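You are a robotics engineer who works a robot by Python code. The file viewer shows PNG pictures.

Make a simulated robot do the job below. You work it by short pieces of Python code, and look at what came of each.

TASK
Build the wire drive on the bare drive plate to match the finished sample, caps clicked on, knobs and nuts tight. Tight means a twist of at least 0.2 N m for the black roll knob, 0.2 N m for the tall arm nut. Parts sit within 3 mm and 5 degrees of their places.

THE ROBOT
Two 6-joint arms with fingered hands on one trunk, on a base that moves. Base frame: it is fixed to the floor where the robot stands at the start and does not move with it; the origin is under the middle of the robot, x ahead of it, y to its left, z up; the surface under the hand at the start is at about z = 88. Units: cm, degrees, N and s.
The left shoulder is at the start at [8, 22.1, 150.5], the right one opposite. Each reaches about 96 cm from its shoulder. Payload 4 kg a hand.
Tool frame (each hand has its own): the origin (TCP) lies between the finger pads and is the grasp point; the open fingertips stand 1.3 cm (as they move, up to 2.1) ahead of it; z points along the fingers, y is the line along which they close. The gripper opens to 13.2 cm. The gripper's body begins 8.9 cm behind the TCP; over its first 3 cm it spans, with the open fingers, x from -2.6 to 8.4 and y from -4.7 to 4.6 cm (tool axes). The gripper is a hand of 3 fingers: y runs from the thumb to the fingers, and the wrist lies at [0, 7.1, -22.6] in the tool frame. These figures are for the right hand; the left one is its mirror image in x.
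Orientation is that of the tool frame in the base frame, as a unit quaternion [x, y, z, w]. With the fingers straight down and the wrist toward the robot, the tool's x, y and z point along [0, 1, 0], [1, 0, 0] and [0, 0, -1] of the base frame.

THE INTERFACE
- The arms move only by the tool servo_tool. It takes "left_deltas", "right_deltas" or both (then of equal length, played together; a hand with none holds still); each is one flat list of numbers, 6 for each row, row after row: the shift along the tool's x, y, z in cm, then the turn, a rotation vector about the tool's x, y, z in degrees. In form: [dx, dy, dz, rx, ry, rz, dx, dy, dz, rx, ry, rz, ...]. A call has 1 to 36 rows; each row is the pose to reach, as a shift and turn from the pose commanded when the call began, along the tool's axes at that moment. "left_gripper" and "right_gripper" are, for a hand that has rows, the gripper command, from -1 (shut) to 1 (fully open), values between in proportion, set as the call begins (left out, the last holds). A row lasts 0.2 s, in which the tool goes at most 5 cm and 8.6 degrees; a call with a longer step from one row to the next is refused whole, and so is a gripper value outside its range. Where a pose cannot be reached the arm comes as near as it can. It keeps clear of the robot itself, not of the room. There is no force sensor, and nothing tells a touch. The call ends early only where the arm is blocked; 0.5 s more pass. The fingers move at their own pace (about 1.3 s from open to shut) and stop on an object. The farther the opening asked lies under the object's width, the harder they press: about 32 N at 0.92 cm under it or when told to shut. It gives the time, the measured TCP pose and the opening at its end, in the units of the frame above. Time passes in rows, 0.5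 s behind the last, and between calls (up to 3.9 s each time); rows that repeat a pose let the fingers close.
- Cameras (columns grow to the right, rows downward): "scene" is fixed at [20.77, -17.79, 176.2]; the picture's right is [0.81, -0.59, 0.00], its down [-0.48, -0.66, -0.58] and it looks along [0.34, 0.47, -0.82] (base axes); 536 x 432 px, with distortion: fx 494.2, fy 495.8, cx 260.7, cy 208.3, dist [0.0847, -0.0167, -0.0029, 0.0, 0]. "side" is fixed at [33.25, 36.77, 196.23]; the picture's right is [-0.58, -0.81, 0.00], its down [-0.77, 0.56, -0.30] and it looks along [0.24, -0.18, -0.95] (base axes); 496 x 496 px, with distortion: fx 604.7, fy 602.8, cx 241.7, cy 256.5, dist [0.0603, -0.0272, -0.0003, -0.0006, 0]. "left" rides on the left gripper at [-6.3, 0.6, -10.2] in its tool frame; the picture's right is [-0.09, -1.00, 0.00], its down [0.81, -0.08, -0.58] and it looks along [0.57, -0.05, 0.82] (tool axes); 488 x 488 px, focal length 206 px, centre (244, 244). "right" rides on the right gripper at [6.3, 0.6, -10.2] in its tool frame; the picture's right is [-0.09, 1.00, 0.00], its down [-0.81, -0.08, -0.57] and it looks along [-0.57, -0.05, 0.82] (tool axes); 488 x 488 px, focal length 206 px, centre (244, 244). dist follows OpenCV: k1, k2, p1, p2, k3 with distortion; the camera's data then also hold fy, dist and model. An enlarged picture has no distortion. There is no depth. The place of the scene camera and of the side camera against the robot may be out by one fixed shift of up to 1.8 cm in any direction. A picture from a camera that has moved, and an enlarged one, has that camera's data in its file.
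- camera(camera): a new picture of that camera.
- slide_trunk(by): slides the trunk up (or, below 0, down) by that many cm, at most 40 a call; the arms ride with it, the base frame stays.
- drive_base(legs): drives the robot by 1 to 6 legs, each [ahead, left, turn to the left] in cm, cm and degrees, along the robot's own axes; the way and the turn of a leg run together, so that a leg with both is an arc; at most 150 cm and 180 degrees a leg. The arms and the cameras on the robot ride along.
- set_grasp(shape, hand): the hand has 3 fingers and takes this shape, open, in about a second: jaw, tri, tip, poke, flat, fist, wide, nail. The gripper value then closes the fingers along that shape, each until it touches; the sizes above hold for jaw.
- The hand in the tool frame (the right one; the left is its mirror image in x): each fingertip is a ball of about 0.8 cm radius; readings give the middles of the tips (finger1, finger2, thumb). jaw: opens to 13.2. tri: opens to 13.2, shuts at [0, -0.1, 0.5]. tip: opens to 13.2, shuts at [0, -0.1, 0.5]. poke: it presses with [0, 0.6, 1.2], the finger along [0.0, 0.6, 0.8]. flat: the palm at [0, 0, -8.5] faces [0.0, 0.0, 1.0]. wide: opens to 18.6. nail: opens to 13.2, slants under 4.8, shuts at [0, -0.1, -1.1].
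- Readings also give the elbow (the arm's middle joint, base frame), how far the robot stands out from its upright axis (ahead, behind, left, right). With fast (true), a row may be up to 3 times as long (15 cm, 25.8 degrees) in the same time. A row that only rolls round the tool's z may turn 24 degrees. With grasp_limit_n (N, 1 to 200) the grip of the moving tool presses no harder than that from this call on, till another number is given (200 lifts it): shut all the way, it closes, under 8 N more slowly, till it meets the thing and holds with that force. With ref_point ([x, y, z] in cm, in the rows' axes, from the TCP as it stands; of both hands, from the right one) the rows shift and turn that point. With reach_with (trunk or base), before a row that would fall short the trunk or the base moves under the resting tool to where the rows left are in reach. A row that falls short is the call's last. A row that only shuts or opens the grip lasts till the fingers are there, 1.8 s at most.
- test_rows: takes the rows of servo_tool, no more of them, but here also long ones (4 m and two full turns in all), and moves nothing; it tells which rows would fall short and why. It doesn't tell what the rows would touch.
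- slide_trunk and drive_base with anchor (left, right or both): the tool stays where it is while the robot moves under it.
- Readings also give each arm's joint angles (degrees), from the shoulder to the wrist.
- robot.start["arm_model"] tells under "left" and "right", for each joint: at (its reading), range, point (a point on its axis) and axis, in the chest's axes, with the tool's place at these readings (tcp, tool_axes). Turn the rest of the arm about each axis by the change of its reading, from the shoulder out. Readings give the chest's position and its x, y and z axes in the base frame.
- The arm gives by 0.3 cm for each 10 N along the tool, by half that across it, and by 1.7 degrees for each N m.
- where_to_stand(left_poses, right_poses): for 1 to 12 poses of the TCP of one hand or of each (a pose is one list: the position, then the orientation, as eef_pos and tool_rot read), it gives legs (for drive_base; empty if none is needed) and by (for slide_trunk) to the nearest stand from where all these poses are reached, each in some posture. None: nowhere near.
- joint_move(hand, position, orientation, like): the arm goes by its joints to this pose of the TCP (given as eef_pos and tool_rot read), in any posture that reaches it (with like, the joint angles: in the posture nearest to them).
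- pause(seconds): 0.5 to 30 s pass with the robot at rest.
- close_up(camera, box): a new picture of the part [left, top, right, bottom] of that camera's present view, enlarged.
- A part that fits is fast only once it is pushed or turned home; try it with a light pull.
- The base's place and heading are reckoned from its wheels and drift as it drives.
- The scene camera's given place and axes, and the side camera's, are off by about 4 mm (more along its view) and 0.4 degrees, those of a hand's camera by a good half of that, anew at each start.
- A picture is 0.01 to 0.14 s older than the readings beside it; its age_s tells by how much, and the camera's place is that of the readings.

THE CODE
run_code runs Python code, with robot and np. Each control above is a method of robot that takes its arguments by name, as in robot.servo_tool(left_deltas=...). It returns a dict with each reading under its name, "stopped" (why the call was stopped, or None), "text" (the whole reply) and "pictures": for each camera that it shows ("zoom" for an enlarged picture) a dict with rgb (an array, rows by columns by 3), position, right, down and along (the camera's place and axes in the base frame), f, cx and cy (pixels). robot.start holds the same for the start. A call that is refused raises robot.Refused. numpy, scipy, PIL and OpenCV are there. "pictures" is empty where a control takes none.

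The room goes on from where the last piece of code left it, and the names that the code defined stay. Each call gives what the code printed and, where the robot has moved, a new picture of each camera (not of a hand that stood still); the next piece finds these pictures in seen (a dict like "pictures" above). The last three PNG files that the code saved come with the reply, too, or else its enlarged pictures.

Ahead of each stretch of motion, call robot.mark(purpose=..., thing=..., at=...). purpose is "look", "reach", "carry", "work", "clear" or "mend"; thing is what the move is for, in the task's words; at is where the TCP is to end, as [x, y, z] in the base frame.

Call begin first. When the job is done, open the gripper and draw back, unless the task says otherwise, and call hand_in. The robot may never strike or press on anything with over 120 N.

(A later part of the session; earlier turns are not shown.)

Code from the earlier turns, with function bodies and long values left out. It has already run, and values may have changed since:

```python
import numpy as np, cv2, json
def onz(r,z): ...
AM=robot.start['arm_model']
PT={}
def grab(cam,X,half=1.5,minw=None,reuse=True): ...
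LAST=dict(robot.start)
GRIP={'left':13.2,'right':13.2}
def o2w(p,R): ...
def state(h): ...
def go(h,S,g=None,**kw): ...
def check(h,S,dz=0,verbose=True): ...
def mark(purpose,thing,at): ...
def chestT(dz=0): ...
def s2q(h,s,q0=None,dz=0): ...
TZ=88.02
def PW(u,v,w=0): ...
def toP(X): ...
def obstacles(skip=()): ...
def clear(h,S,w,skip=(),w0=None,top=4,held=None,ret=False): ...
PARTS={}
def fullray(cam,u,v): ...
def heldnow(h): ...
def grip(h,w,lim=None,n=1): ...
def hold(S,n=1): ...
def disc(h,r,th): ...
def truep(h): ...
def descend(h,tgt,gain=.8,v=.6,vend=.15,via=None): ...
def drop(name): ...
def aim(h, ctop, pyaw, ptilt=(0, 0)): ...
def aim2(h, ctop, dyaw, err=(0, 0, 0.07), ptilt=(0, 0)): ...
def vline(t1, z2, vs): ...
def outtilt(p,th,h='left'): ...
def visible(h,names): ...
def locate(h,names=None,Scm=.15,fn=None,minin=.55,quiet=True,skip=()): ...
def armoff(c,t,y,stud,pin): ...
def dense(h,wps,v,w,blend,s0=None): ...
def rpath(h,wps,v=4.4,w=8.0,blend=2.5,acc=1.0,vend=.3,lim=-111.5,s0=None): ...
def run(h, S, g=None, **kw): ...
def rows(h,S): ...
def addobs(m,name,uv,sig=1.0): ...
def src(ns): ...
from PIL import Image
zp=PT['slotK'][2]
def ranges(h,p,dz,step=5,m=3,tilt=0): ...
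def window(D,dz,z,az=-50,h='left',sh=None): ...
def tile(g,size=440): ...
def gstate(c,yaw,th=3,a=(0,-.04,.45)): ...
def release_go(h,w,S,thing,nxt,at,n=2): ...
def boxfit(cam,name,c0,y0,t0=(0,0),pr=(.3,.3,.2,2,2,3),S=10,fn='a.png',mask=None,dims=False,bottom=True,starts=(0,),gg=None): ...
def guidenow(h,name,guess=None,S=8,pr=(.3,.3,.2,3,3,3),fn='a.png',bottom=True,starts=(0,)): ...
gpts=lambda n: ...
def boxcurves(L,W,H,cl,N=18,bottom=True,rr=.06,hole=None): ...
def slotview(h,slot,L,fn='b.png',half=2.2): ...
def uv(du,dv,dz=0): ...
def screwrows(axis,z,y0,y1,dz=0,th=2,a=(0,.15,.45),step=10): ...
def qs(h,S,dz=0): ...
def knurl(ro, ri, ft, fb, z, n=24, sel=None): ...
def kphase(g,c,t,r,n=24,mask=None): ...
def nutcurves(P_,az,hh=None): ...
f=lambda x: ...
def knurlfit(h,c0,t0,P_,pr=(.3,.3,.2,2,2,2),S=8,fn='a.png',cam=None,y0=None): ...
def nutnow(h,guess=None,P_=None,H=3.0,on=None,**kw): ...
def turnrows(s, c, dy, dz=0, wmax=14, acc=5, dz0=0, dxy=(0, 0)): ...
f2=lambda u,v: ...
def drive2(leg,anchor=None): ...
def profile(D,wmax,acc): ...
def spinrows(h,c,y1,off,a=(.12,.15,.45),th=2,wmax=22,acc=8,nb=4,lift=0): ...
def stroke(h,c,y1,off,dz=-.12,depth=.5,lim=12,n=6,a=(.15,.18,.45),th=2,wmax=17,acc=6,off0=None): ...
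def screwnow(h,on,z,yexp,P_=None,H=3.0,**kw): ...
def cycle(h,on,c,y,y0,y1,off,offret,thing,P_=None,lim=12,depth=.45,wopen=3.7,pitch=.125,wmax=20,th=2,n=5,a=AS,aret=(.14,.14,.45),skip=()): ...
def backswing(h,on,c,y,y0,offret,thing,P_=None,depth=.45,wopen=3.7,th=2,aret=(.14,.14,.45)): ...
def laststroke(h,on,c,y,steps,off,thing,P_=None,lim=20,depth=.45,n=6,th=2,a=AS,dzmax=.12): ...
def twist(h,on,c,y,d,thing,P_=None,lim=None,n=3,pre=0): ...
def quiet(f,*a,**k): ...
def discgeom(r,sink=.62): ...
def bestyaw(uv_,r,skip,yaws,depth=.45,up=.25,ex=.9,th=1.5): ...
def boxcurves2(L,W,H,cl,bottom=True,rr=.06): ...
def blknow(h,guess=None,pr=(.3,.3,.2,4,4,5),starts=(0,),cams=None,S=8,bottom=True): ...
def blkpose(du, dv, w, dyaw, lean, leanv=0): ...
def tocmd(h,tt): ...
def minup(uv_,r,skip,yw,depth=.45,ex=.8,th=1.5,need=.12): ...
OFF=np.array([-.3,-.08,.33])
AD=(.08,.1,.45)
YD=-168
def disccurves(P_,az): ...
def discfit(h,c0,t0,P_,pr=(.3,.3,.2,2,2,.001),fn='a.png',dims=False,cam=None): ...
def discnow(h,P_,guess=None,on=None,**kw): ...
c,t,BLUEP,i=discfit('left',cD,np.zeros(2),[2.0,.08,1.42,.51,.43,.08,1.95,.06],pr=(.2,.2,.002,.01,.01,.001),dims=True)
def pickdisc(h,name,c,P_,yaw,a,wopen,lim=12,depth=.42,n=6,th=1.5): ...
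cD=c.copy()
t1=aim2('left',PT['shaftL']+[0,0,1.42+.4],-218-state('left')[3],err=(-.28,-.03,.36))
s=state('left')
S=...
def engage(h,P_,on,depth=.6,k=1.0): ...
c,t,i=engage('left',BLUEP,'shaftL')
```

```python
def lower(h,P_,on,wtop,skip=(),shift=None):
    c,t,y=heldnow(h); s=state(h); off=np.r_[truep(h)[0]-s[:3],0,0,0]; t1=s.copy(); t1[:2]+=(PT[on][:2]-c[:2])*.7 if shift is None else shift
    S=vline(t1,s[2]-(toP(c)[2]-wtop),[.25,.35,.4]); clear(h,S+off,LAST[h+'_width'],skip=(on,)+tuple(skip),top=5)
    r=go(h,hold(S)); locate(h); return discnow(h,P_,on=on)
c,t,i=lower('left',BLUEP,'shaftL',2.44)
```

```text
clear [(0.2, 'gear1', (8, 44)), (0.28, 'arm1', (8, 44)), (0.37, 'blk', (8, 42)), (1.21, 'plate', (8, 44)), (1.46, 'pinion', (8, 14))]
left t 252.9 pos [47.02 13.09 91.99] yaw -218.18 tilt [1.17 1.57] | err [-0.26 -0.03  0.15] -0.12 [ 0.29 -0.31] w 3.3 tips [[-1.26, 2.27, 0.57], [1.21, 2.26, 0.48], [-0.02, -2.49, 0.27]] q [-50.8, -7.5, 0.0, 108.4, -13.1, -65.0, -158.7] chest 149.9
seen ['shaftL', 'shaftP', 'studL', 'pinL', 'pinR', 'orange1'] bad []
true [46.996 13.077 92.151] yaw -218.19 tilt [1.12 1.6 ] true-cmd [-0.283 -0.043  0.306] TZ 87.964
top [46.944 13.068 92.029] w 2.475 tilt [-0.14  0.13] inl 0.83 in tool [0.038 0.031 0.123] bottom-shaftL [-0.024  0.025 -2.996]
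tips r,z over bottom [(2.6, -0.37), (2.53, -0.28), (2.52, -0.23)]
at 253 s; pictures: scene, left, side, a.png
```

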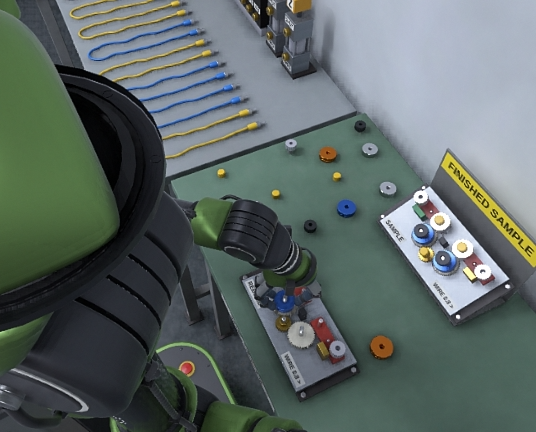

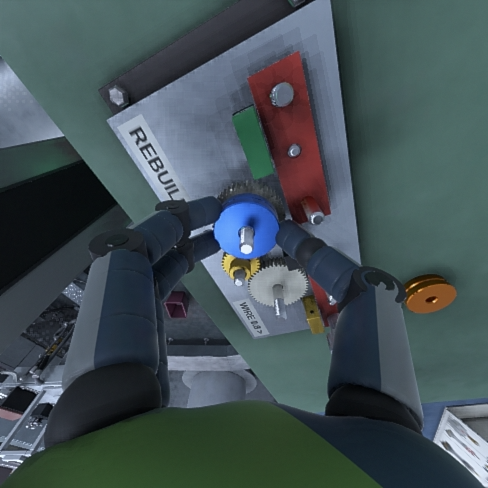

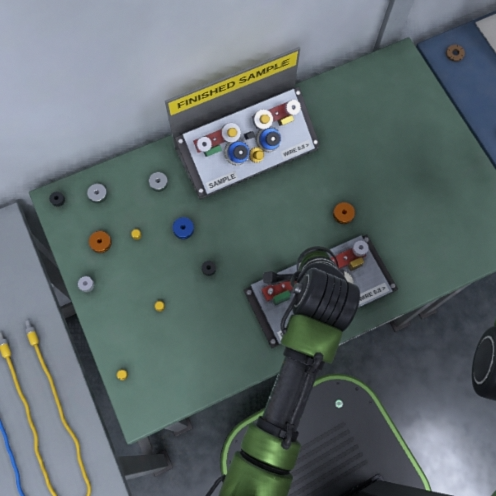

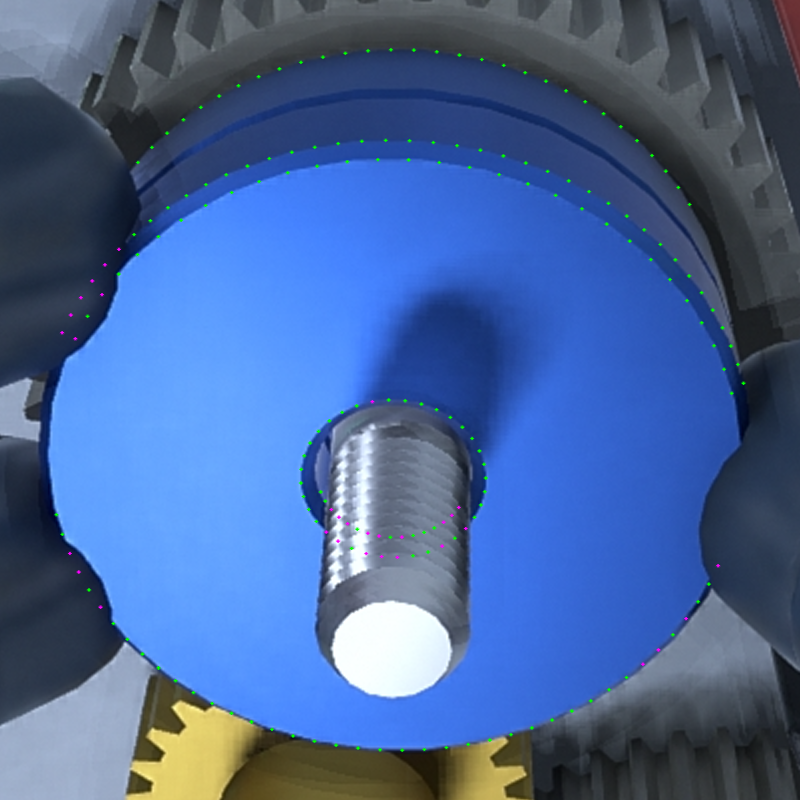

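```python
PARTS['blue2']=dict(c=np.r_[PT['shaftL'][:2],zp+1.0])
cD=PT['blue1'].copy(); YD=-172; tg=gstate(cD-[0,0,.42],YD,1.5,(.04,.08,.45)); hv=tg+[0,0,2.4,0,0,0]-np.r_[OFF,0,0,0]; s=state('left')
S=rpath('left',[np.r_[s[:2],zp+6.1,s[3:]],np.r_[58,17.5,zp+5.6,-195,(s[4:]+hv[4:])/2],np.r_[hv[:2],hv[2]+.6,hv[3:]],hv],acc=.8,blend=1.2); print(S.round(1)); check('left',S); clear('left',S+np.r_[OFF,0,0,0],4.15,top=6)
release_go('left',4.2,S,'blue roll','blue roll',tg[:3],n=1); locate('left')
c,t,_,i=discfit('left',np.r_[PT['blue1'][:2],TZ+1.42],np.zeros(2),BLUEP,pr=(.2,.2,.002,.01,.01,.001)); print(c,i['inl'])
```

```text
[[  47.3   13.1   92.4 -218.1    0.9    1.9]
 [  47.3   13.1   93.7 -218.1    0.9    1.9]
 [  47.8   13.4   95.6 -216.8    0.8    1.9]
 [  50.3   14.3   95.5 -211.6    0.7    1.8]
 [  53.2   15.6   95.4 -205.2    0.6    1.8]
 [  56.1   16.7   95.2 -199.     0.4    1.7]
 [  58.9   17.9   95.  -193.6    0.3    1.7]
 [  61.4   19.    94.4 -189.5    0.2    1.6]
 [  63.8   19.9   93.9 -185.8    0.1    1.6]
 [  65.8   20.8   93.5 -182.5    0.     1.6]
 [  67.6   21.6   93.1 -179.7   -0.     1.6]
 [  69.1   22.2   92.8 -177.2   -0.1    1.5]
 [  70.4   22.8   92.5 -175.2   -0.1    1.5]
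 [  71.4   23.2   92.3 -173.6   -0.2    1.5]
 [  72.1   23.5   92.1 -172.4   -0.2    1.5]
 [  72.4   23.6   91.7 -172.    -0.2    1.5]
 [  72.4   23.6   91.5 -172.    -0.2    1.5]]
rows 17 ikerr 0.00 margin 11.1 qmin [ -49.   -7.    0.   81.  -24.  -71. -161.] qmax [ -21.   15.    0.  113.  -11.  -65. -140.] qend [ -21.   15.    0.   81.  -24.  -65. -140.]
clear [(0.11, 'blue2', (0, 44)), (0.44, 'blk', (0, 44)), (0.45, 'arm1', (0, 42)), (0.85, 'gear1', (0, 44)), (1.36, 'blue1', (16, 44)), (1.47, 'shaftL', (3, 14))]
left t 254.3 pos [46.89 13.3  92.03] yaw -218.18 tilt [1.17 1.57] | err [-0.39  0.18  0.18] -0.12 [ 0.29 -0.31] w 4.05 tips [[-1.23, 2.69, 0.55], [1.21, 2.65, 0.56], [-0.04, -2.9, 0.28]] q [-50.7, -7.5, 0.0, 108.3, -13.0, -65.0, -158.8] chest 149.97
left t 258.1 pos [72.21 23.54 91.9 ] yaw -172.24 tilt [0.1 1.3] | err [-0.16 -0.07  0.41] -0.24 [ 0.31 -0.19] w 4.07 tips [[-1.19, 2.9, 0.43], [1.13, 2.88, 0.57], [-0.02, -3.0, 0.37]] q [-21.8, 13.7, 0.0, 83.2, -24.3, -66.2, -139.7] chest 149.92
seen ['knob1', 'blue1', 'cap1'] bad []
true [72.101 23.515 91.957] yaw -172.11 tilt [0.12 1.3 ] true-cmd [-0.266 -0.087  0.465] TZ 87.963
[71.98789305 23.47107613 89.38168149] 0.8229166666666666
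at 258 s; pictures: scene, left, side, a.png
```

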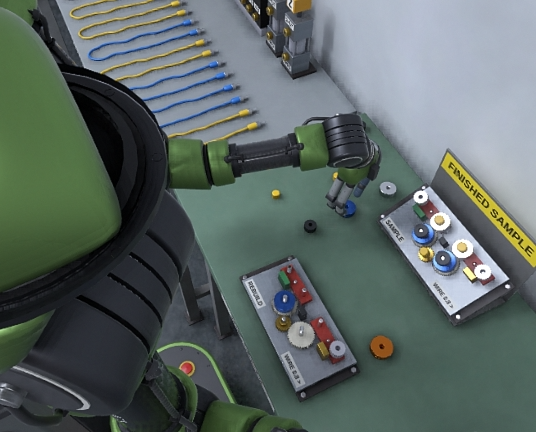

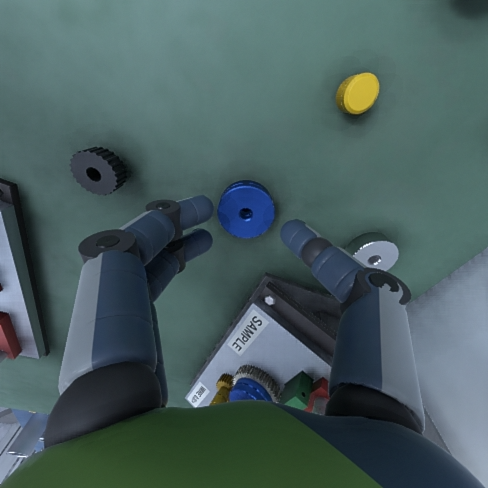

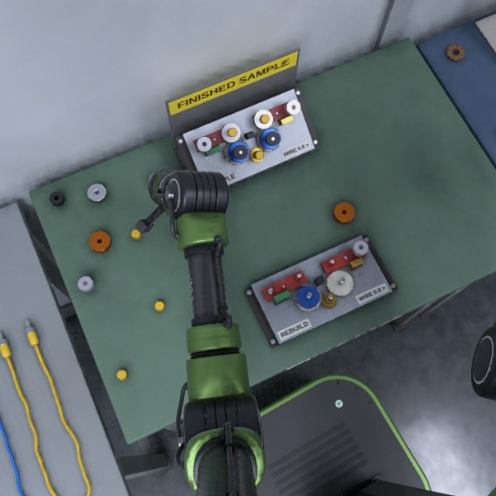

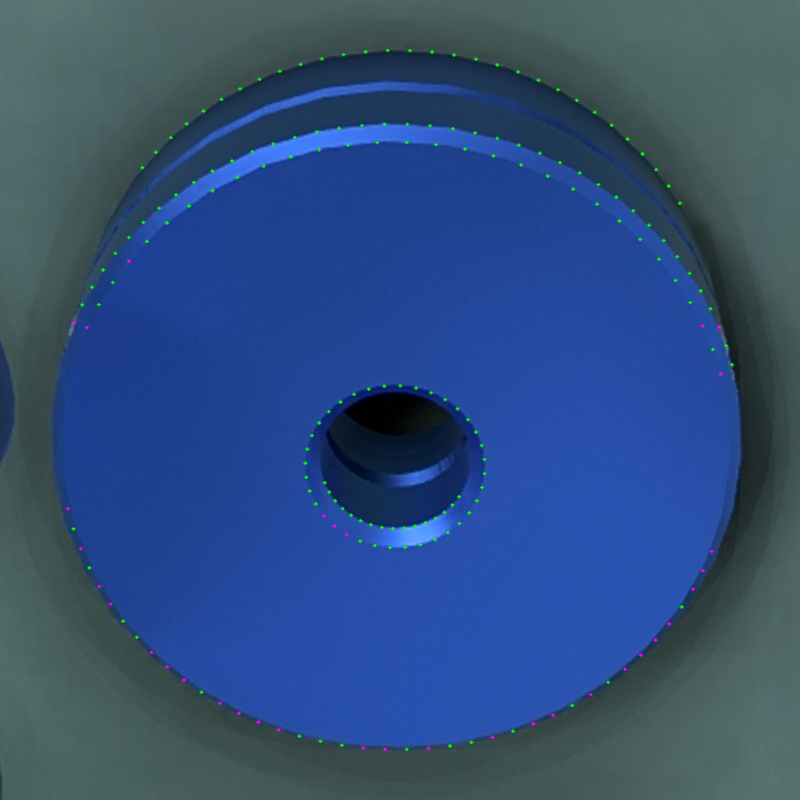

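```python
cD=c.copy(); c,t,i=pickdisc('left','blue1',cD,BLUEP,YD,(.04,.08,.45),5.4,depth=.46)
t1=aim2('left',PT['shaftR']+[0,0,1.42+.45],-166-state('left')[3],err=(-.28,-.05,.32)); print(t1.round(2)); s=state('left')
S=rpath('left',[np.r_[s[:2],s[2]+3.0,s[3:]],np.r_[54,10,t1[2]+.3,s[3:]*.3+t1[3:]*.7],np.r_[t1[:2],t1[2]+.25,t1[3:]],t1],acc=.8,blend=1.8)
print(S.round(1)); check('left',S); clear('left',S+np.r_[OFF,0,0,0],3.3,held=disc('left',2,1.42),top=6)
```

```text
clear [(0.04, 'table', (4, 44)), (0.78, 'blue1', (2, 44)), (2.82, 'knob1', (4, 24)), (3.85, 'roller1', (4, 38))]
left t 259.7 pos [72.1  23.44 89.5 ] yaw -172.08 tilt [0.19 1.06] | err [-0.24 -0.17  0.6 ] -0.08 [ 0.4  -0.43] w 5.28 tips [[-1.18, 3.49, 0.52], [1.22, 3.44, 0.58], [-0.07, -3.6, 0.37]] q [-21.8, 13.7, 0.0, 79.1, -25.2, -62.3, -137.8] chest 149.92
left t 262.3 pos [72.15 23.43 89.46] yaw -172.08 tilt [0.19 1.06] | err [-0.19 -0.18  0.56] -0.08 [ 0.4  -0.43] w 3.32 tips [[-1.18, 2.27, 0.46], [1.23, 2.3, 0.47], [-0.02, -2.68, 0.32]] q [-21.8, 13.6, 0.0, 79.2, -25.2, -62.3, -137.7] chest 149.92
seen ['knob1', 'cap1'] bad []
true [72.063 23.602 89.467] yaw -172.13 tilt [0.17 1.08] true-cmd [-0.276 -0.011  0.564] TZ 87.965
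top [72.059 23.512 89.355] w -0.199 tilt [ 0.07 -0.25] inl 0.92 in tool [0.088 0.014 0.112] 
tips r,z over bottom [(2.6, -0.29), (2.56, -0.31), (2.69, -0.27)]
[  46.      6.7    95.26 -166.13   -0.04    1.34]
[[  72.3   23.6   89.4 -172.    -0.2    1.5]
 [  72.3   23.6   90.7 -172.    -0.2    1.5]
 [  71.3   22.9   92.1 -171.8   -0.2    1.5]
 [  69.2   21.3   92.5 -171.3   -0.2    1.5]
 [  66.4   19.2   93.1 -170.7   -0.2    1.5]
 [  63.6   17.2   93.6 -170.    -0.2    1.4]
 [  61.1   15.2   94.2 -169.5   -0.1    1.4]
 [  58.7   13.5   94.6 -168.9   -0.1    1.4]
 [  56.5   11.9   95.1 -168.5   -0.1    1.4]
 [  54.6   10.5   95.4 -168.    -0.1    1.4]
 [  52.7    9.5   95.5 -167.6   -0.1    1.4]
 [  51.     8.7   95.5 -167.2   -0.1    1.4]
 [  49.5    8.1   95.5 -166.9   -0.1    1.4]
 [  48.2    7.6   95.5 -166.6   -0.1    1.3]
 [  47.2    7.2   95.5 -166.4   -0.     1.3]
 [  46.5    6.9   95.5 -166.2   -0.     1.3]
 [  46.     6.7   95.5 -166.1   -0.     1.3]
 [  46.     6.7   95.3 -166.1   -0.     1.3]]
rows 18 ikerr 0.01 margin 18.1 qmin [ -62.    8.    0.   78.  -39.  -97. -139.] qmax [ -21.   14.    0.   97.  -24.  -62. -105.] qend [ -62.    8.    0.   96.  -38.  -97. -105.]
clear [(0.23, 'table', (0, 64)), (0.46, 'shaftR', (17, 69)), (1.47, 'arm2', (13, 67)), (1.9, 'arm1', (9, 29)), (2.29, 'shaftP', (17, 60)), (2.45, 'blk', (13, 62))]
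at 262 s; pictures: scene, left, side, a.png
```

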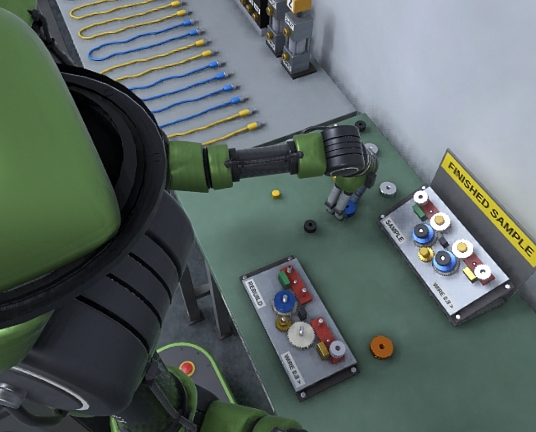

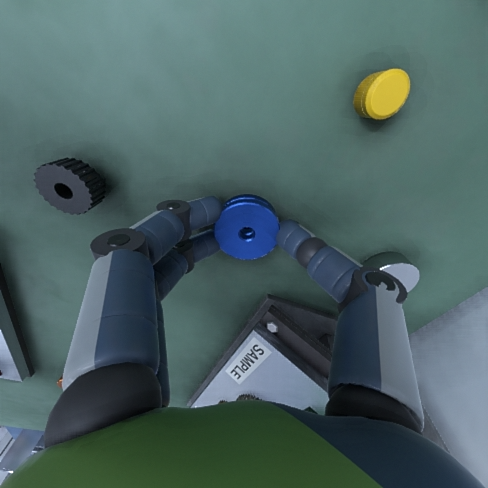

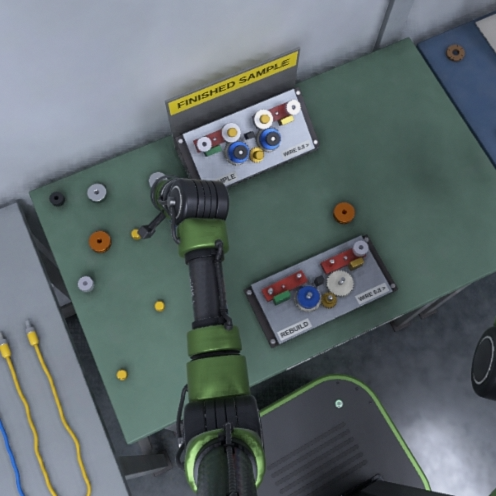

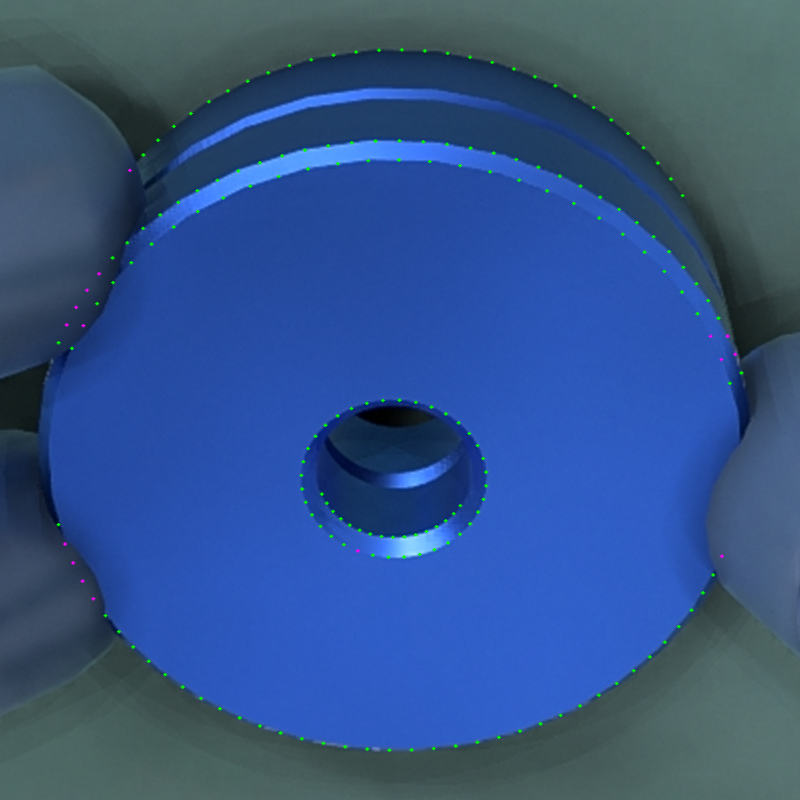

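```python
mark('carry','blue roll',np.r_[t1[:2],zp+2.7]); run('left',hold(S)); locate('left'); c,t,i=discnow('left',BLUEP,on='shaftR')
if i['inl']>.7 and np.linalg.norm((c-PT['shaftR'])[:2])<.35 and np.abs(t).max()<2.5: c,t,i=engage('left',BLUEP,'shaftR')
```

```text
left t 266.3 pos [45.78  6.65 95.69] yaw -166.06 tilt [0.32 0.93] | err [-0.22 -0.05  0.43] 0.07 [ 0.35 -0.41] w 3.29 tips [[-1.18, 2.27, 0.46], [1.23, 2.3, 0.47], [-0.02, -2.64, 0.4]] q [-62.7, 7.9, 0.0, 96.8, -39.3, -97.7, -104.6] chest 149.91
seen ['shaftL', 'shaftP', 'studL', 'pinL', 'orange1'] bad []
true [45.742  6.643 95.611] yaw -166.15 tilt [0.32 0.99] true-cmd [-0.257 -0.053  0.351] TZ 87.964
top [45.742  6.549 95.477] w 5.923 tilt [ 0.76 -0.6 ] inl 0.86 in tool [0.093 0.02  0.133] bottom-shaftR [0.036 0.009 0.459]
tips r,z over bottom [(2.59, -0.26), (2.56, -0.27), (2.65, -0.34)]
left t 267.8 pos [45.75  6.52 94.32] yaw -166.13 tilt [-0.42  1.66] | err [-0.23 -0.19  0.12] 0.01 [ 0.26 -0.19] w 3.28 tips [[-1.16, 2.2, 0.53], [1.24, 2.11, 0.41], [-0.02, -2.64, 0.4]] q [-62.3, 7.3, 0.0, 96.0, -38.2, -96.0, -103.5] chest 149.92
seen ['shaftL', 'shaftP', 'studL', 'pinL', 'pinR', 'orange1'] bad []
true [45.661  6.692 94.494] yaw -166.15 tilt [-0.48  1.65] true-cmd [-0.315 -0.018  0.292] TZ 87.963
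top [45.682  6.595 94.364] w 4.811 tilt [-0.92 -0.15] inl 0.89 in tool [ 0.099 -0.001  0.131] bottom-shaftR [-0.036  0.014 -0.653]
tips r,z over bottom [(2.55, -0.32), (2.4, -0.24), (2.63, -0.34)]
at 268 s; pictures: scene, left, side, a.png
```

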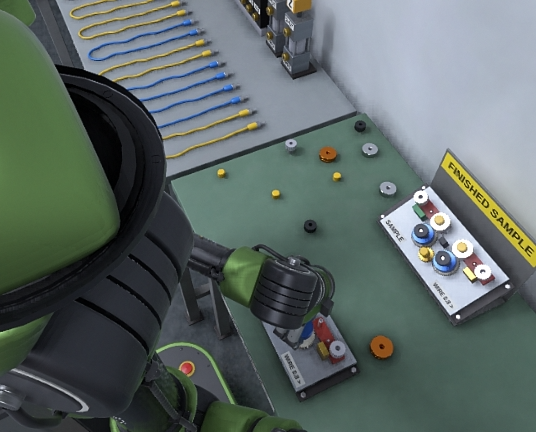

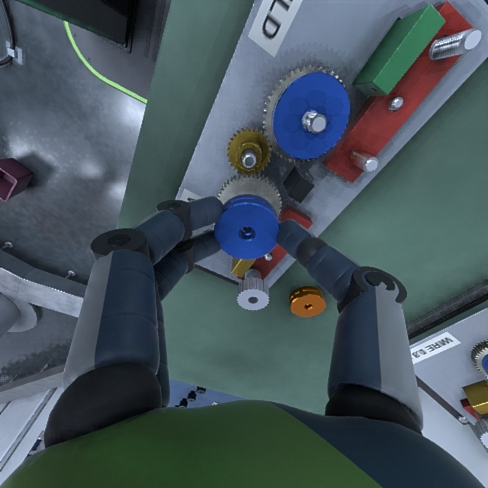

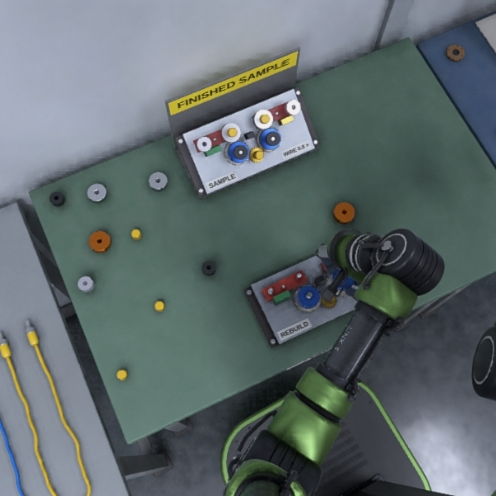

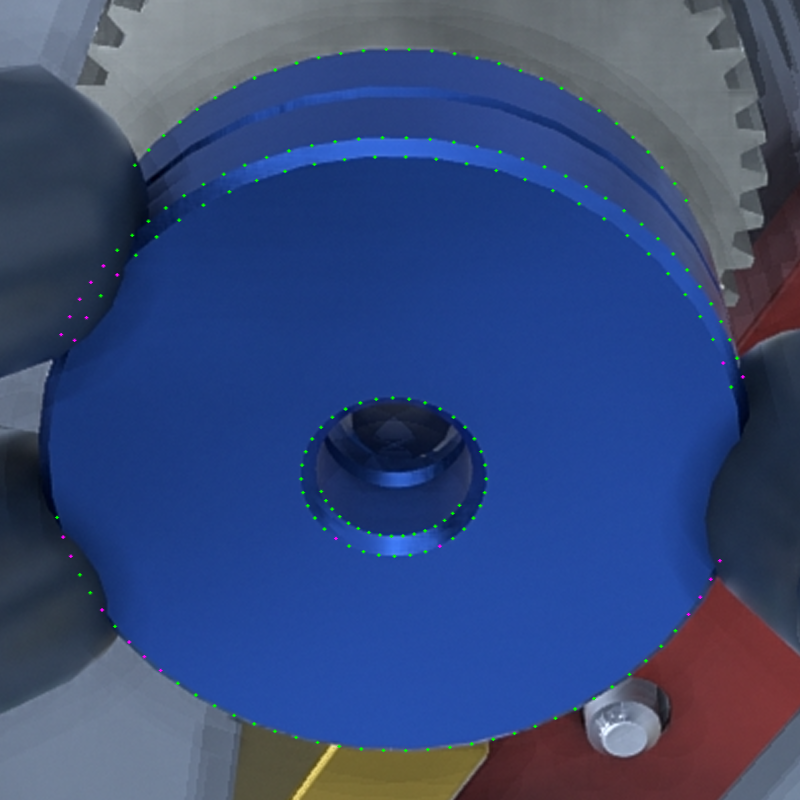

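```python
c,t,i=lower('left',BLUEP,'shaftR',2.44)
```

```text
clear [(0.19, 'gear2', (7, 44)), (0.3, 'arm2', (7, 44)), (0.4, 'blk', (7, 42)), (1.22, 'plate', (7, 44)), (1.29, 'pinion', (7, 29))]
left t 269.7 pos [45.73  6.62 92.05] yaw -166.22 tilt [-0.42  1.66] | err [-0.27 -0.06  0.22] -0.08 [ 0.26 -0.19] w 3.28 tips [[-1.16, 2.2, 0.53], [1.24, 2.11, 0.41], [-0.02, -2.64, 0.4]] q [-62.2, 7.0, 0.0, 92.2, -38.0, -92.9, -101.1] chest 149.92
seen ['shaftL', 'shaftR', 'shaftP', 'pinL', 'pinR', 'orange1'] bad []
true [45.699  6.668 92.117] yaw -166.20 tilt [-0.44  1.64] true-cmd [-0.304 -0.015  0.285] TZ 87.963
top [45.718  6.579 91.979] w 2.426 tilt [-0.22  0.42] inl 0.80 in tool [ 0.091 -0.001  0.138] bottom-shaftR [-0.014  0.016 -3.039]
tips r,z over bottom [(2.54, -0.34), (2.41, -0.23), (2.64, -0.32)]
at 270 s; pictures: scene, left, side, a.png
```

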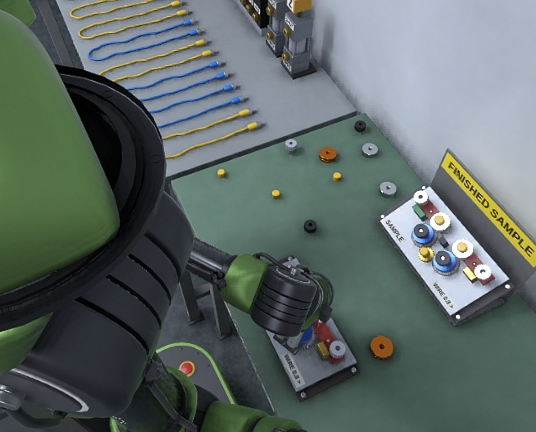

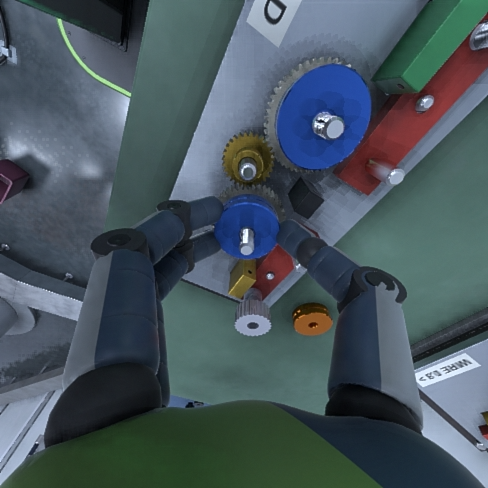

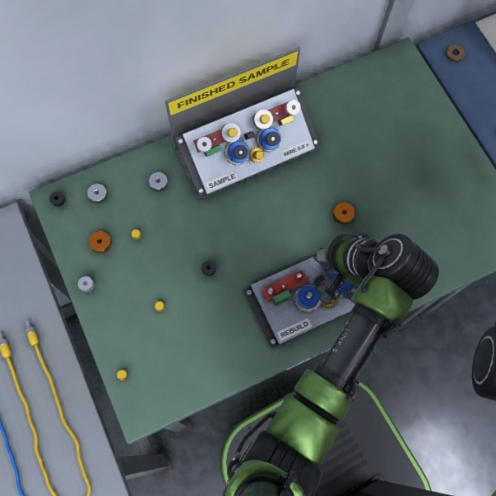

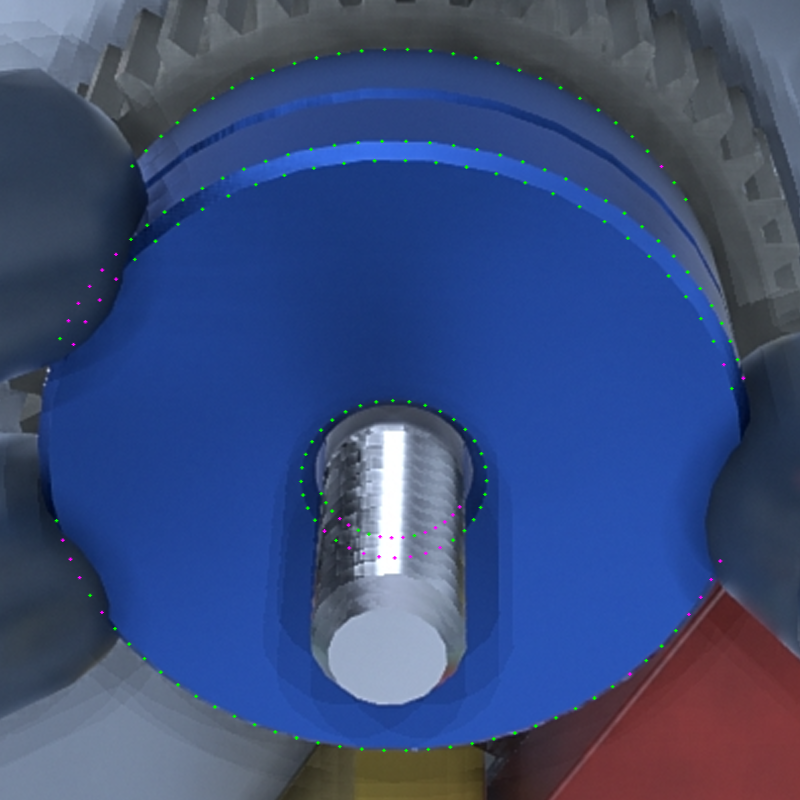

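```python
PARTS['blue1']=dict(c=np.r_[PT['shaftR'][:2],zp+1.0])
def minup2(uv_,r,skip,yw,depth=.33,ex=.7,th=1.5,need=.12):
    yc,w=discgeom(r)
    for up in np.arange(.05,2.2,.1):
        m=[]
        for ww in(w,w+ex): m+=clear('left',[gstate(PW(*uv_,2.4+up+k-depth),yw,th,(.07,yc-.05,.45)) for k in(0,.5,1,1.5)],ww,skip=skip,ret=True)[:1]
        m.sort()
        if m[0][0]>=need: return round(float(up),2),m[0][1]
    return 9,m[0][1]
for nm,u_ in(('L',-3.3),('R',3.3)):
    print(nm,ranges('left',PW(u_,3.03,5.3),0,5))
    print([(yw,)+minup2((u_,3.03),1.8,(),yw) for yw in list(range(-222,-120,8))])
    print([(yw,)+minup2((u_,3.03),1.8,(),yw) for yw in list(range(20,120,5))])
for n in('roller1','roller2','knob2'): print(n,ranges('left',PT[n]+[0,0,.1],0,5))
```

```text
L ['-220..-135(j7 -166..-87)', '30..120(j7 84..168)']
[(-222, 9, 'shaftL'), (-214, 9, 'shaftL'), (-206, 9, 'shaftL'), (-198, 2.05, 'shaftL'), (-190, 1.25, 'blue2'), (-182, 2.05, 'shaftL'), (-174, 9, 'shaftL'), (-166, 9, 'shaftL'), (-158, 9, 'shaftL'), (-150, 1.95, 'shaftL'), (-142, 1.25, 'blue2'), (-134, 1.25, 'blue2'), (-126, 1.25, 'blue2')]
[(20, 1.35, 'blue2'), (25, 1.35, 'blue2'), (30, 1.15, 'blue2'), (35, 1.05, 'blk'), (40, 1.15, 'blk'), (45, 1.25, 'blk'), (50, 1.25, 'blk'), (55, 1.25, 'blk'), (60, 1.15, 'blk'), (65, 1.05, 'blk'), (70, 0.95, 'green'), (75, 1.05, 'green'), (80, 1.15, 'green'), (85, 1.05, 'green'), (90, 1.05, 'green'), (95, 0.85, 'green'), (100, 1.05, 'blue2'), (105, 1.15, 'blue2'), (110, 1.25, 'blue2'), (115, 1.25, 'blue2')]
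R ['-225..-135(j7 -165..-81)', '20..110(j7 80..163)']
[(-222, 9, 'shaftR'), (-214, 9, 'shaftR'), (-206, 9, 'shaftR'), (-198, 2.05, 'shaftR'), (-190, 1.25, 'blue1'), (-182, 2.05, 'shaftR'), (-174, 9, 'shaftR'), (-166, 9, 'shaftR'), (-158, 9, 'shaftR'), (-150, 1.95, 'shaftR'), (-142, 1.25, 'blue1'), (-134, 1.25, 'blue1'), (-126, 1.25, 'blue1')]
[(20, 1.35, 'blue1'), (25, 1.35, 'blue1'), (30, 1.15, 'blue1'), (35, 0.95, 'blue1'), (40, 0.65, 'brass'), (45, 0.85, 'brass'), (50, 0.95, 'brass'), (55, 1.05, 'brass'), (60, 1.05, 'nut1'), (65, 1.35, 'nut1'), (70, 1.55, 'nut1'), (75, 1.65, 'nut1'), (80, 1.65, 'nut1'), (85, 1.55, 'nut1'), (90, 1.35, 'nut1'), (95, 1.05, 'nut1'), (100, 1.05, 'blue1'), (105, 1.15, 'blue1'), (110, 1.25, 'blue1'), (115, 1.25, 'blue1')]
roller1 ['-190..-135(j7 -161..-91)', '95..150(j7 94..165)']
roller2 ['-180..-140(j7 -161..-105)', '120..160(j7 106..164)']
knob2 ['-175..-155(j7 -162..-129)', '145..165(j7 127..160)']
at 270 s; pictures: none, as the robot has not moved
```

```python
cD=PT['roller1'].copy(); YD=108; AR=(.07,.06,.45); tg=gstate(cD-[0,0,.42],YD,1.5,AR); hv=tg+[0,0,2.4,0,0,0]-np.r_[-.25,-.08,.48,0,0,0]; s=state('left')
C,c_=chestT(); shL=o2w(C@np.array(AM['left']['point'][1])+c_,C)[0]
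def polar(D_,az): return shL[:2]+D_*np.array([np.cos(np.radians(az)),np.sin(np.radians(az))])
for D_ in(53,54,55,56,57):
  print(D_,[(z,th,s2q('left',np.r_[polar(D_,-25),z,-25,outtilt(polar(D_,-25),th)])[0][[3,5]].round().tolist()) for z in(92.5,94) for th in(0,6)])
pm=polar(55.8,-26)
S=rpath('left',[np.r_[s[:2],zp+6.0,s[3:]],np.r_[polar(49,-42),zp+5.0,-125,0,0],np.r_[polar(55,-29),92.8,-70,outtilt(pm,5)],np.r_[polar(56.3,-24),92.5,22,outtilt(pm,5)],np.r_[hv[:2],hv[2]+.3,hv[3:]],hv],acc=1.2,w=8.4,blend=2,lim=-112); print(len(S)); print(S.round(1)); Q=qs('left',S); print(Q[:,[3,5,6]].T.round()); clear('left',S+np.r_[OFF,0,0,0],4.15,top=8)
```

```text
53 [(92.5, 0, [43.0, -122.0]), (92.5, 6, [55.0, -122.0]), (94, 0, [47.0, -126.0]), (94, 6, [58.0, -125.0])]
54 [(92.5, 0, [37.0, -120.0]), (92.5, 6, [51.0, -120.0]), (94, 0, [42.0, -123.0]), (94, 6, [54.0, -123.0])]
55 [(92.5, 0, [30.0, -116.0]), (92.5, 6, [47.0, -119.0]), (94, 0, [36.0, -121.0]), (94, 6, [50.0, -122.0])]
56 [(92.5, 0, [13.0, -108.0]), (92.5, 6, [42.0, -116.0]), (94, 0, [28.0, -117.0]), (94, 6, [46.0, -120.0])]
57 [(92.5, 0, [13.0, -107.0]), (92.5, 6, [36.0, -114.0]), (94, 0, [13.0, -109.0]), (94, 6, [41.0, -117.0])]
lean 17.1
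43
[[  46.     6.7   92.7 -166.1   -0.7    1.8]
 [  46.1    6.7   94.6 -165.8   -0.7    1.8]
 [  48.1    7.5   95.4 -160.1   -0.6    1.6]
 [  50.9    8.5   95.2 -152.    -0.4    1.2]
 [  53.8    9.6   95.  -143.7   -0.3    0.8]
 [  56.7   10.7   94.8 -135.3   -0.2    0.5]
 [  59.6   11.8   94.6 -126.9   -0.     0.1]
 [  61.7   12.7   94.4 -118.6   -0.3   -0.6]
 [  63.4   13.7   94.1 -110.4   -1.1   -1.8]
 [  65.1   14.5   93.8 -102.4   -2.5   -4. ]
 [  66.8   15.4   93.6  -94.5   -3.8   -6.3]
 [  68.5   16.3   93.3  -86.5   -4.9   -8.4]
 [  70.2   17.2   93.1  -78.6   -6.2  -11. ]
 [  71.7   18.    92.8  -71.    -7.6  -14.2]
 [  72.3   18.4   92.8  -63.1   -8.8  -16.6]
 [  72.6   18.8   92.8  -54.9   -9.6  -18.3]
 [  72.9   19.1   92.7  -46.6   -9.9  -19.2]
 [  73.2   19.4   92.7  -38.3  -10.   -19.7]
 [  73.5   19.8   92.7  -29.9   -9.9  -19.8]
 [  73.8   20.1   92.6  -21.5   -9.8  -19.8]
 [  74.1   20.5   92.6  -13.2   -9.5  -19.5]
 [  74.4   20.8   92.6   -4.9   -9.   -18.7]
 [  74.7   21.1   92.6    3.3   -8.   -17. ]
 [  75.    21.5   92.5   11.1   -6.7  -14.3]
 [  75.2   21.8   92.5   18.3   -4.9  -10.6]
 [  75.7   21.9   92.5   25.4   -3.1   -6.6]
 [  76.4   21.9   92.4   33.3   -1.9   -4.2]
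 [  77.1   21.9   92.3   41.6   -1.4   -3.4]
 [  77.9   21.9   92.2   49.9   -1.    -2.9]
 [  78.6   22.    92.1   57.8   -0.7   -2.4]
 [  79.3   22.    92.1   65.1   -0.4   -2. ]
 [  79.9   22.    92.    71.8   -0.1   -1.6]
 [  80.4   22.    91.9   78.     0.2   -1.3]
 [  80.9   22.    91.9   83.6    0.4   -0.9]
 [  81.4   22.    91.8   88.6    0.6   -0.7]
 [  81.8   22.    91.8   93.1    0.8   -0.4]
 [  82.1   22.    91.7   96.9    1.    -0.2]
 [  82.5   22.    91.7  100.3    1.1    0. ]
 [  82.7   22.    91.7  103.     1.2    0.2]
 [  82.9   22.    91.7  105.2    1.3    0.3]
 [  83.    22.    91.6  106.8    1.4    0.4]
 [  83.1   22.    91.6  107.9    1.4    0.5]
 [  83.2   22.    91.3  108.     1.4    0.5]]
[[  93.   96.   95.   93.   89.   85.   80.   77.   74.   72.   71.   69.   68.   68.   69.   70.   70.   70.   69.   69.   68.   67.   65.   62.   57.   51.   46.   44.   44.   43.   43.   43.
    44.   44.   44.   44.   44.   44.   44.   44.   43.   43.   42.]
 [ -93.  -96.  -98. -100. -102. -104. -106. -108. -109. -110. -111. -111. -111. -110. -110. -111. -111. -112. -112. -112. -111. -111. -110. -110. -109. -108. -105. -101.  -96.  -92.  -88.  -84.
   -81.  -77.  -74.  -72.  -69.  -67.  -66.  -64.  -63.  -63.  -62.]
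 [-102. -104. -102.  -99.  -94.  -90.  -85.  -79.  -73.  -66.  -59.  -52.  -45.  -38.  -31.  -24.  -16.  -10.   -3.    4.   11.   18.   25.   32.   39.   46.   52.   59.   65.   71.   77.   82.
    87.   91.   96.   99.  103.  106.  108.  110.  112.  113.  113.]]
clear [(-0.57, 'sampleplate', (40, 34)), (0.19, 'blue1', (0, 44)), (0.39, 'arm2', (0, 42)), (0.61, 'blk', (0, 44)), (0.87, 'sampleparts', (32, 34)), (0.99, 'sign', (42, 34)), (1.09, 'gear2', (0, 44)), (1.15, 'shaftR', (2, 14))]
at 270 s; pictures: none, as the robot has not moved
```

```python
for yw in list(range(90,155,10))+list(range(-190,-130,10)):
    tg=gstate(cD-[0,0,.42],yw,1.5,AR); print(yw,clear('left',[tg,tg+[0,0,1.2,0,0,0],tg+[0,0,2.4,0,0,0]],4.9,skip=('table','roller1'),ret=True)[:3])
for n,ys_ in(('roller2',(120,135,150)),('knob2',(145,155,165))):
  for yw in ys_:
    tg=gstate(PT[n]-[0,0,.42],yw,1.5,AR); print(n,yw,clear('left',[tg,tg+[0,0,2.4,0,0,0]],4.9 if n[0]=='r' else 4,skip=('table',n),ret=True)[:3])
ob=obstacles(); print({k:ob[k] for k in('sampleplate','sampleparts','sign','wall')})
Image.fromarray(tile(grab('side',np.array([83,18,92]),9,reuse=False),800)).save('a.png')
```

```text
90 [(-1.28, 'sampleplate', (0, 34)), (0.81, 'wall', (0, 51)), (1.32, 'sampleparts', (2, 34))]
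100 [(-0.99, 'sampleplate', (0, 34)), (1.17, 'wall', (0, 51)), (1.59, 'sign', (0, 34))]
110 [(-0.52, 'sampleplate', (0, 34)), (0.73, 'sign', (0, 34)), (1.72, 'wall', (0, 51))]
120 [(0.1, 'sampleplate', (0, 34)), (0.31, 'sign', (0, 34)), (2.45, 'wall', (0, 51))]
130 [(0.69, 'sign', (0, 34)), (0.86, 'sampleplate', (0, 34)), (3.33, 'wall', (0, 51))]
140 [(1.53, 'sign', (0, 34)), (1.74, 'sampleplate', (0, 34)), (2.83, 'wall', (0, 34))]
150 [(2.41, 'wall', (0, 34)), (2.49, 'sign', (0, 34)), (2.74, 'sampleplate', (0, 34))]
-190 [(2.1, 'wall', (0, 34)), (3.44, 'sign', (0, 45)), (3.61, 'sampleplate', (0, 7))]
-180 [(2.22, 'wall', (0, 34)), (2.81, 'sampleplate', (0, 6)), (3.68, 'sign', (0, 48))]
-170 [(2.05, 'sampleplate', (0, 6)), (2.52, 'wall', (0, 34)), (3.6, 'sign', (0, 48))]
-160 [(1.38, 'sampleplate', (0, 6)), (2.98, 'wall', (0, 34)), (3.52, 'sign', (0, 48))]
-150 [(0.74, 'sampleplate', (0, 5)), (3.16, 'sampleparts', (2, 4)), (3.42, 'sign', (0, 48))]
-140 [(0.25, 'sampleplate', (0, 5)), (2.7, 'sampleparts', (1, 4)), (3.32, 'sign', (0, 48))]
roller2 120 [(-0.19, 'wall', (0, 51)), (2.69, 'knob2', (0, 26)), (3.28, 'orange2', (0, 9))]
roller2 135 [(0.45, 'wall', (0, 34)), (2.98, 'orange2', (0, 9)), (3.66, 'knob2', (0, 29))]
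roller2 150 [(-0.23, 'wall', (0, 34)), (3.18, 'orange2', (0, 9)), (4.55, 'knob2', (0, 29))]
knob2 145 [(-1.73, 'wall', (0, 34)), (4.9, 'roller2', (0, 14)), (6.1, 'orange2', (0, 9))]
knob2 155 [(-2.05, 'wall', (0, 34)), (4.39, 'roller2', (0, 14)), (5.71, 'orange2', (0, 9))]
knob2 165 [(-2.2, 'wall', (0, 34)), (3.87, 'roller2', (0, 14)), (5.47, 'orange2', (0, 9))]
{'sampleplate': <function obstacles.<locals>.<lambda> at 0x7f503ce5a660>, 'sampleparts': <function obstacles.<locals>.<lambda> at 0x7f503ce58680>, 'sign': <function obstacles.<locals>.<lambda> at 0x7f503ce5a980>, 'wall': <function obstacles.<locals>.<lambda> at 0x7f503ce58540>}
at 270 s; pictures: a.png
```

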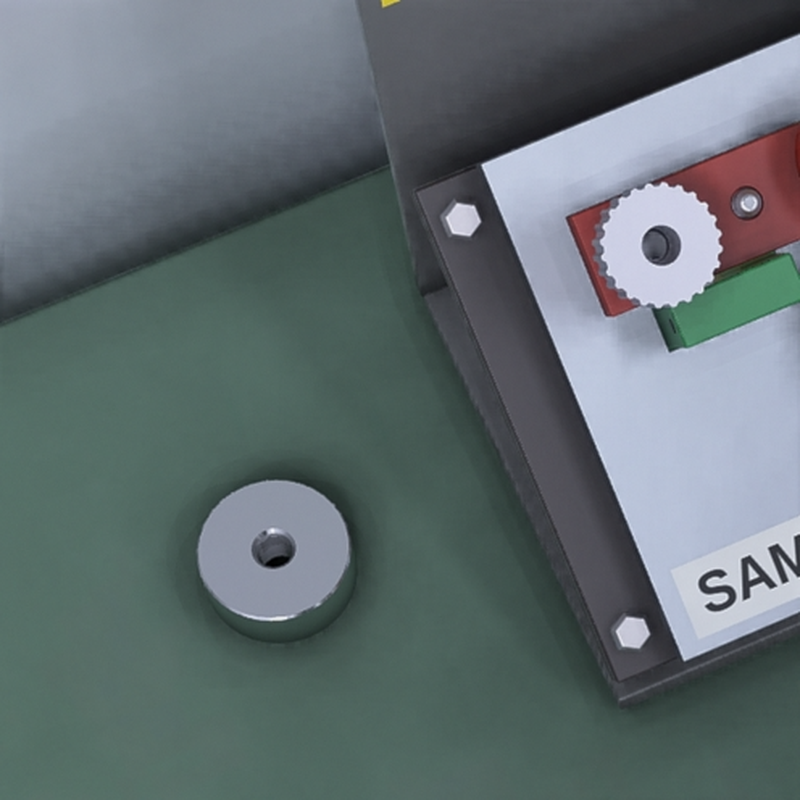

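```python
f=ob['wall']; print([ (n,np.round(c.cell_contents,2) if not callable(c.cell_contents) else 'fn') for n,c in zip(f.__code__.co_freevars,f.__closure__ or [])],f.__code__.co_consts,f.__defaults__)
for n in('knob2','roller2','roller1'): print(n,toP(PT[n]).round(1),f(np.array([PT[n]])))
for uv_ in((31,192),(100,164),(410,38)): print('table far edge',toP(onz(fullray('side',*uv_),TZ)).round(2))
def gam(cam,b,name,gm=.8,k=2):
    p=robot.close_up(camera=cam,box=b)['pictures']['zoom']; im=np.asarray(p['rgb']).astype('float32'); im=(255*(im/255)**gm).astype('uint8'); Image.fromarray(im).resize((im.shape[1]*k,im.shape[0]*k),Image.LANCZOS).save(name); return p
pa=gam('side',[340,0,460,120],'a.png'); pb=gam('right',[180,290,320,430],'b.png'); pc_=gam('scene',[290,40,420,145],'c.png')
```

```text
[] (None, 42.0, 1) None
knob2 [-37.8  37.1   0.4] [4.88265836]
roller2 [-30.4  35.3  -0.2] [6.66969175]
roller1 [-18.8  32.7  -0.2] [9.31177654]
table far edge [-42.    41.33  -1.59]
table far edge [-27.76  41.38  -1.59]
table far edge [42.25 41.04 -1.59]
at 270 s; pictures: a.png, b.png, c.png
```

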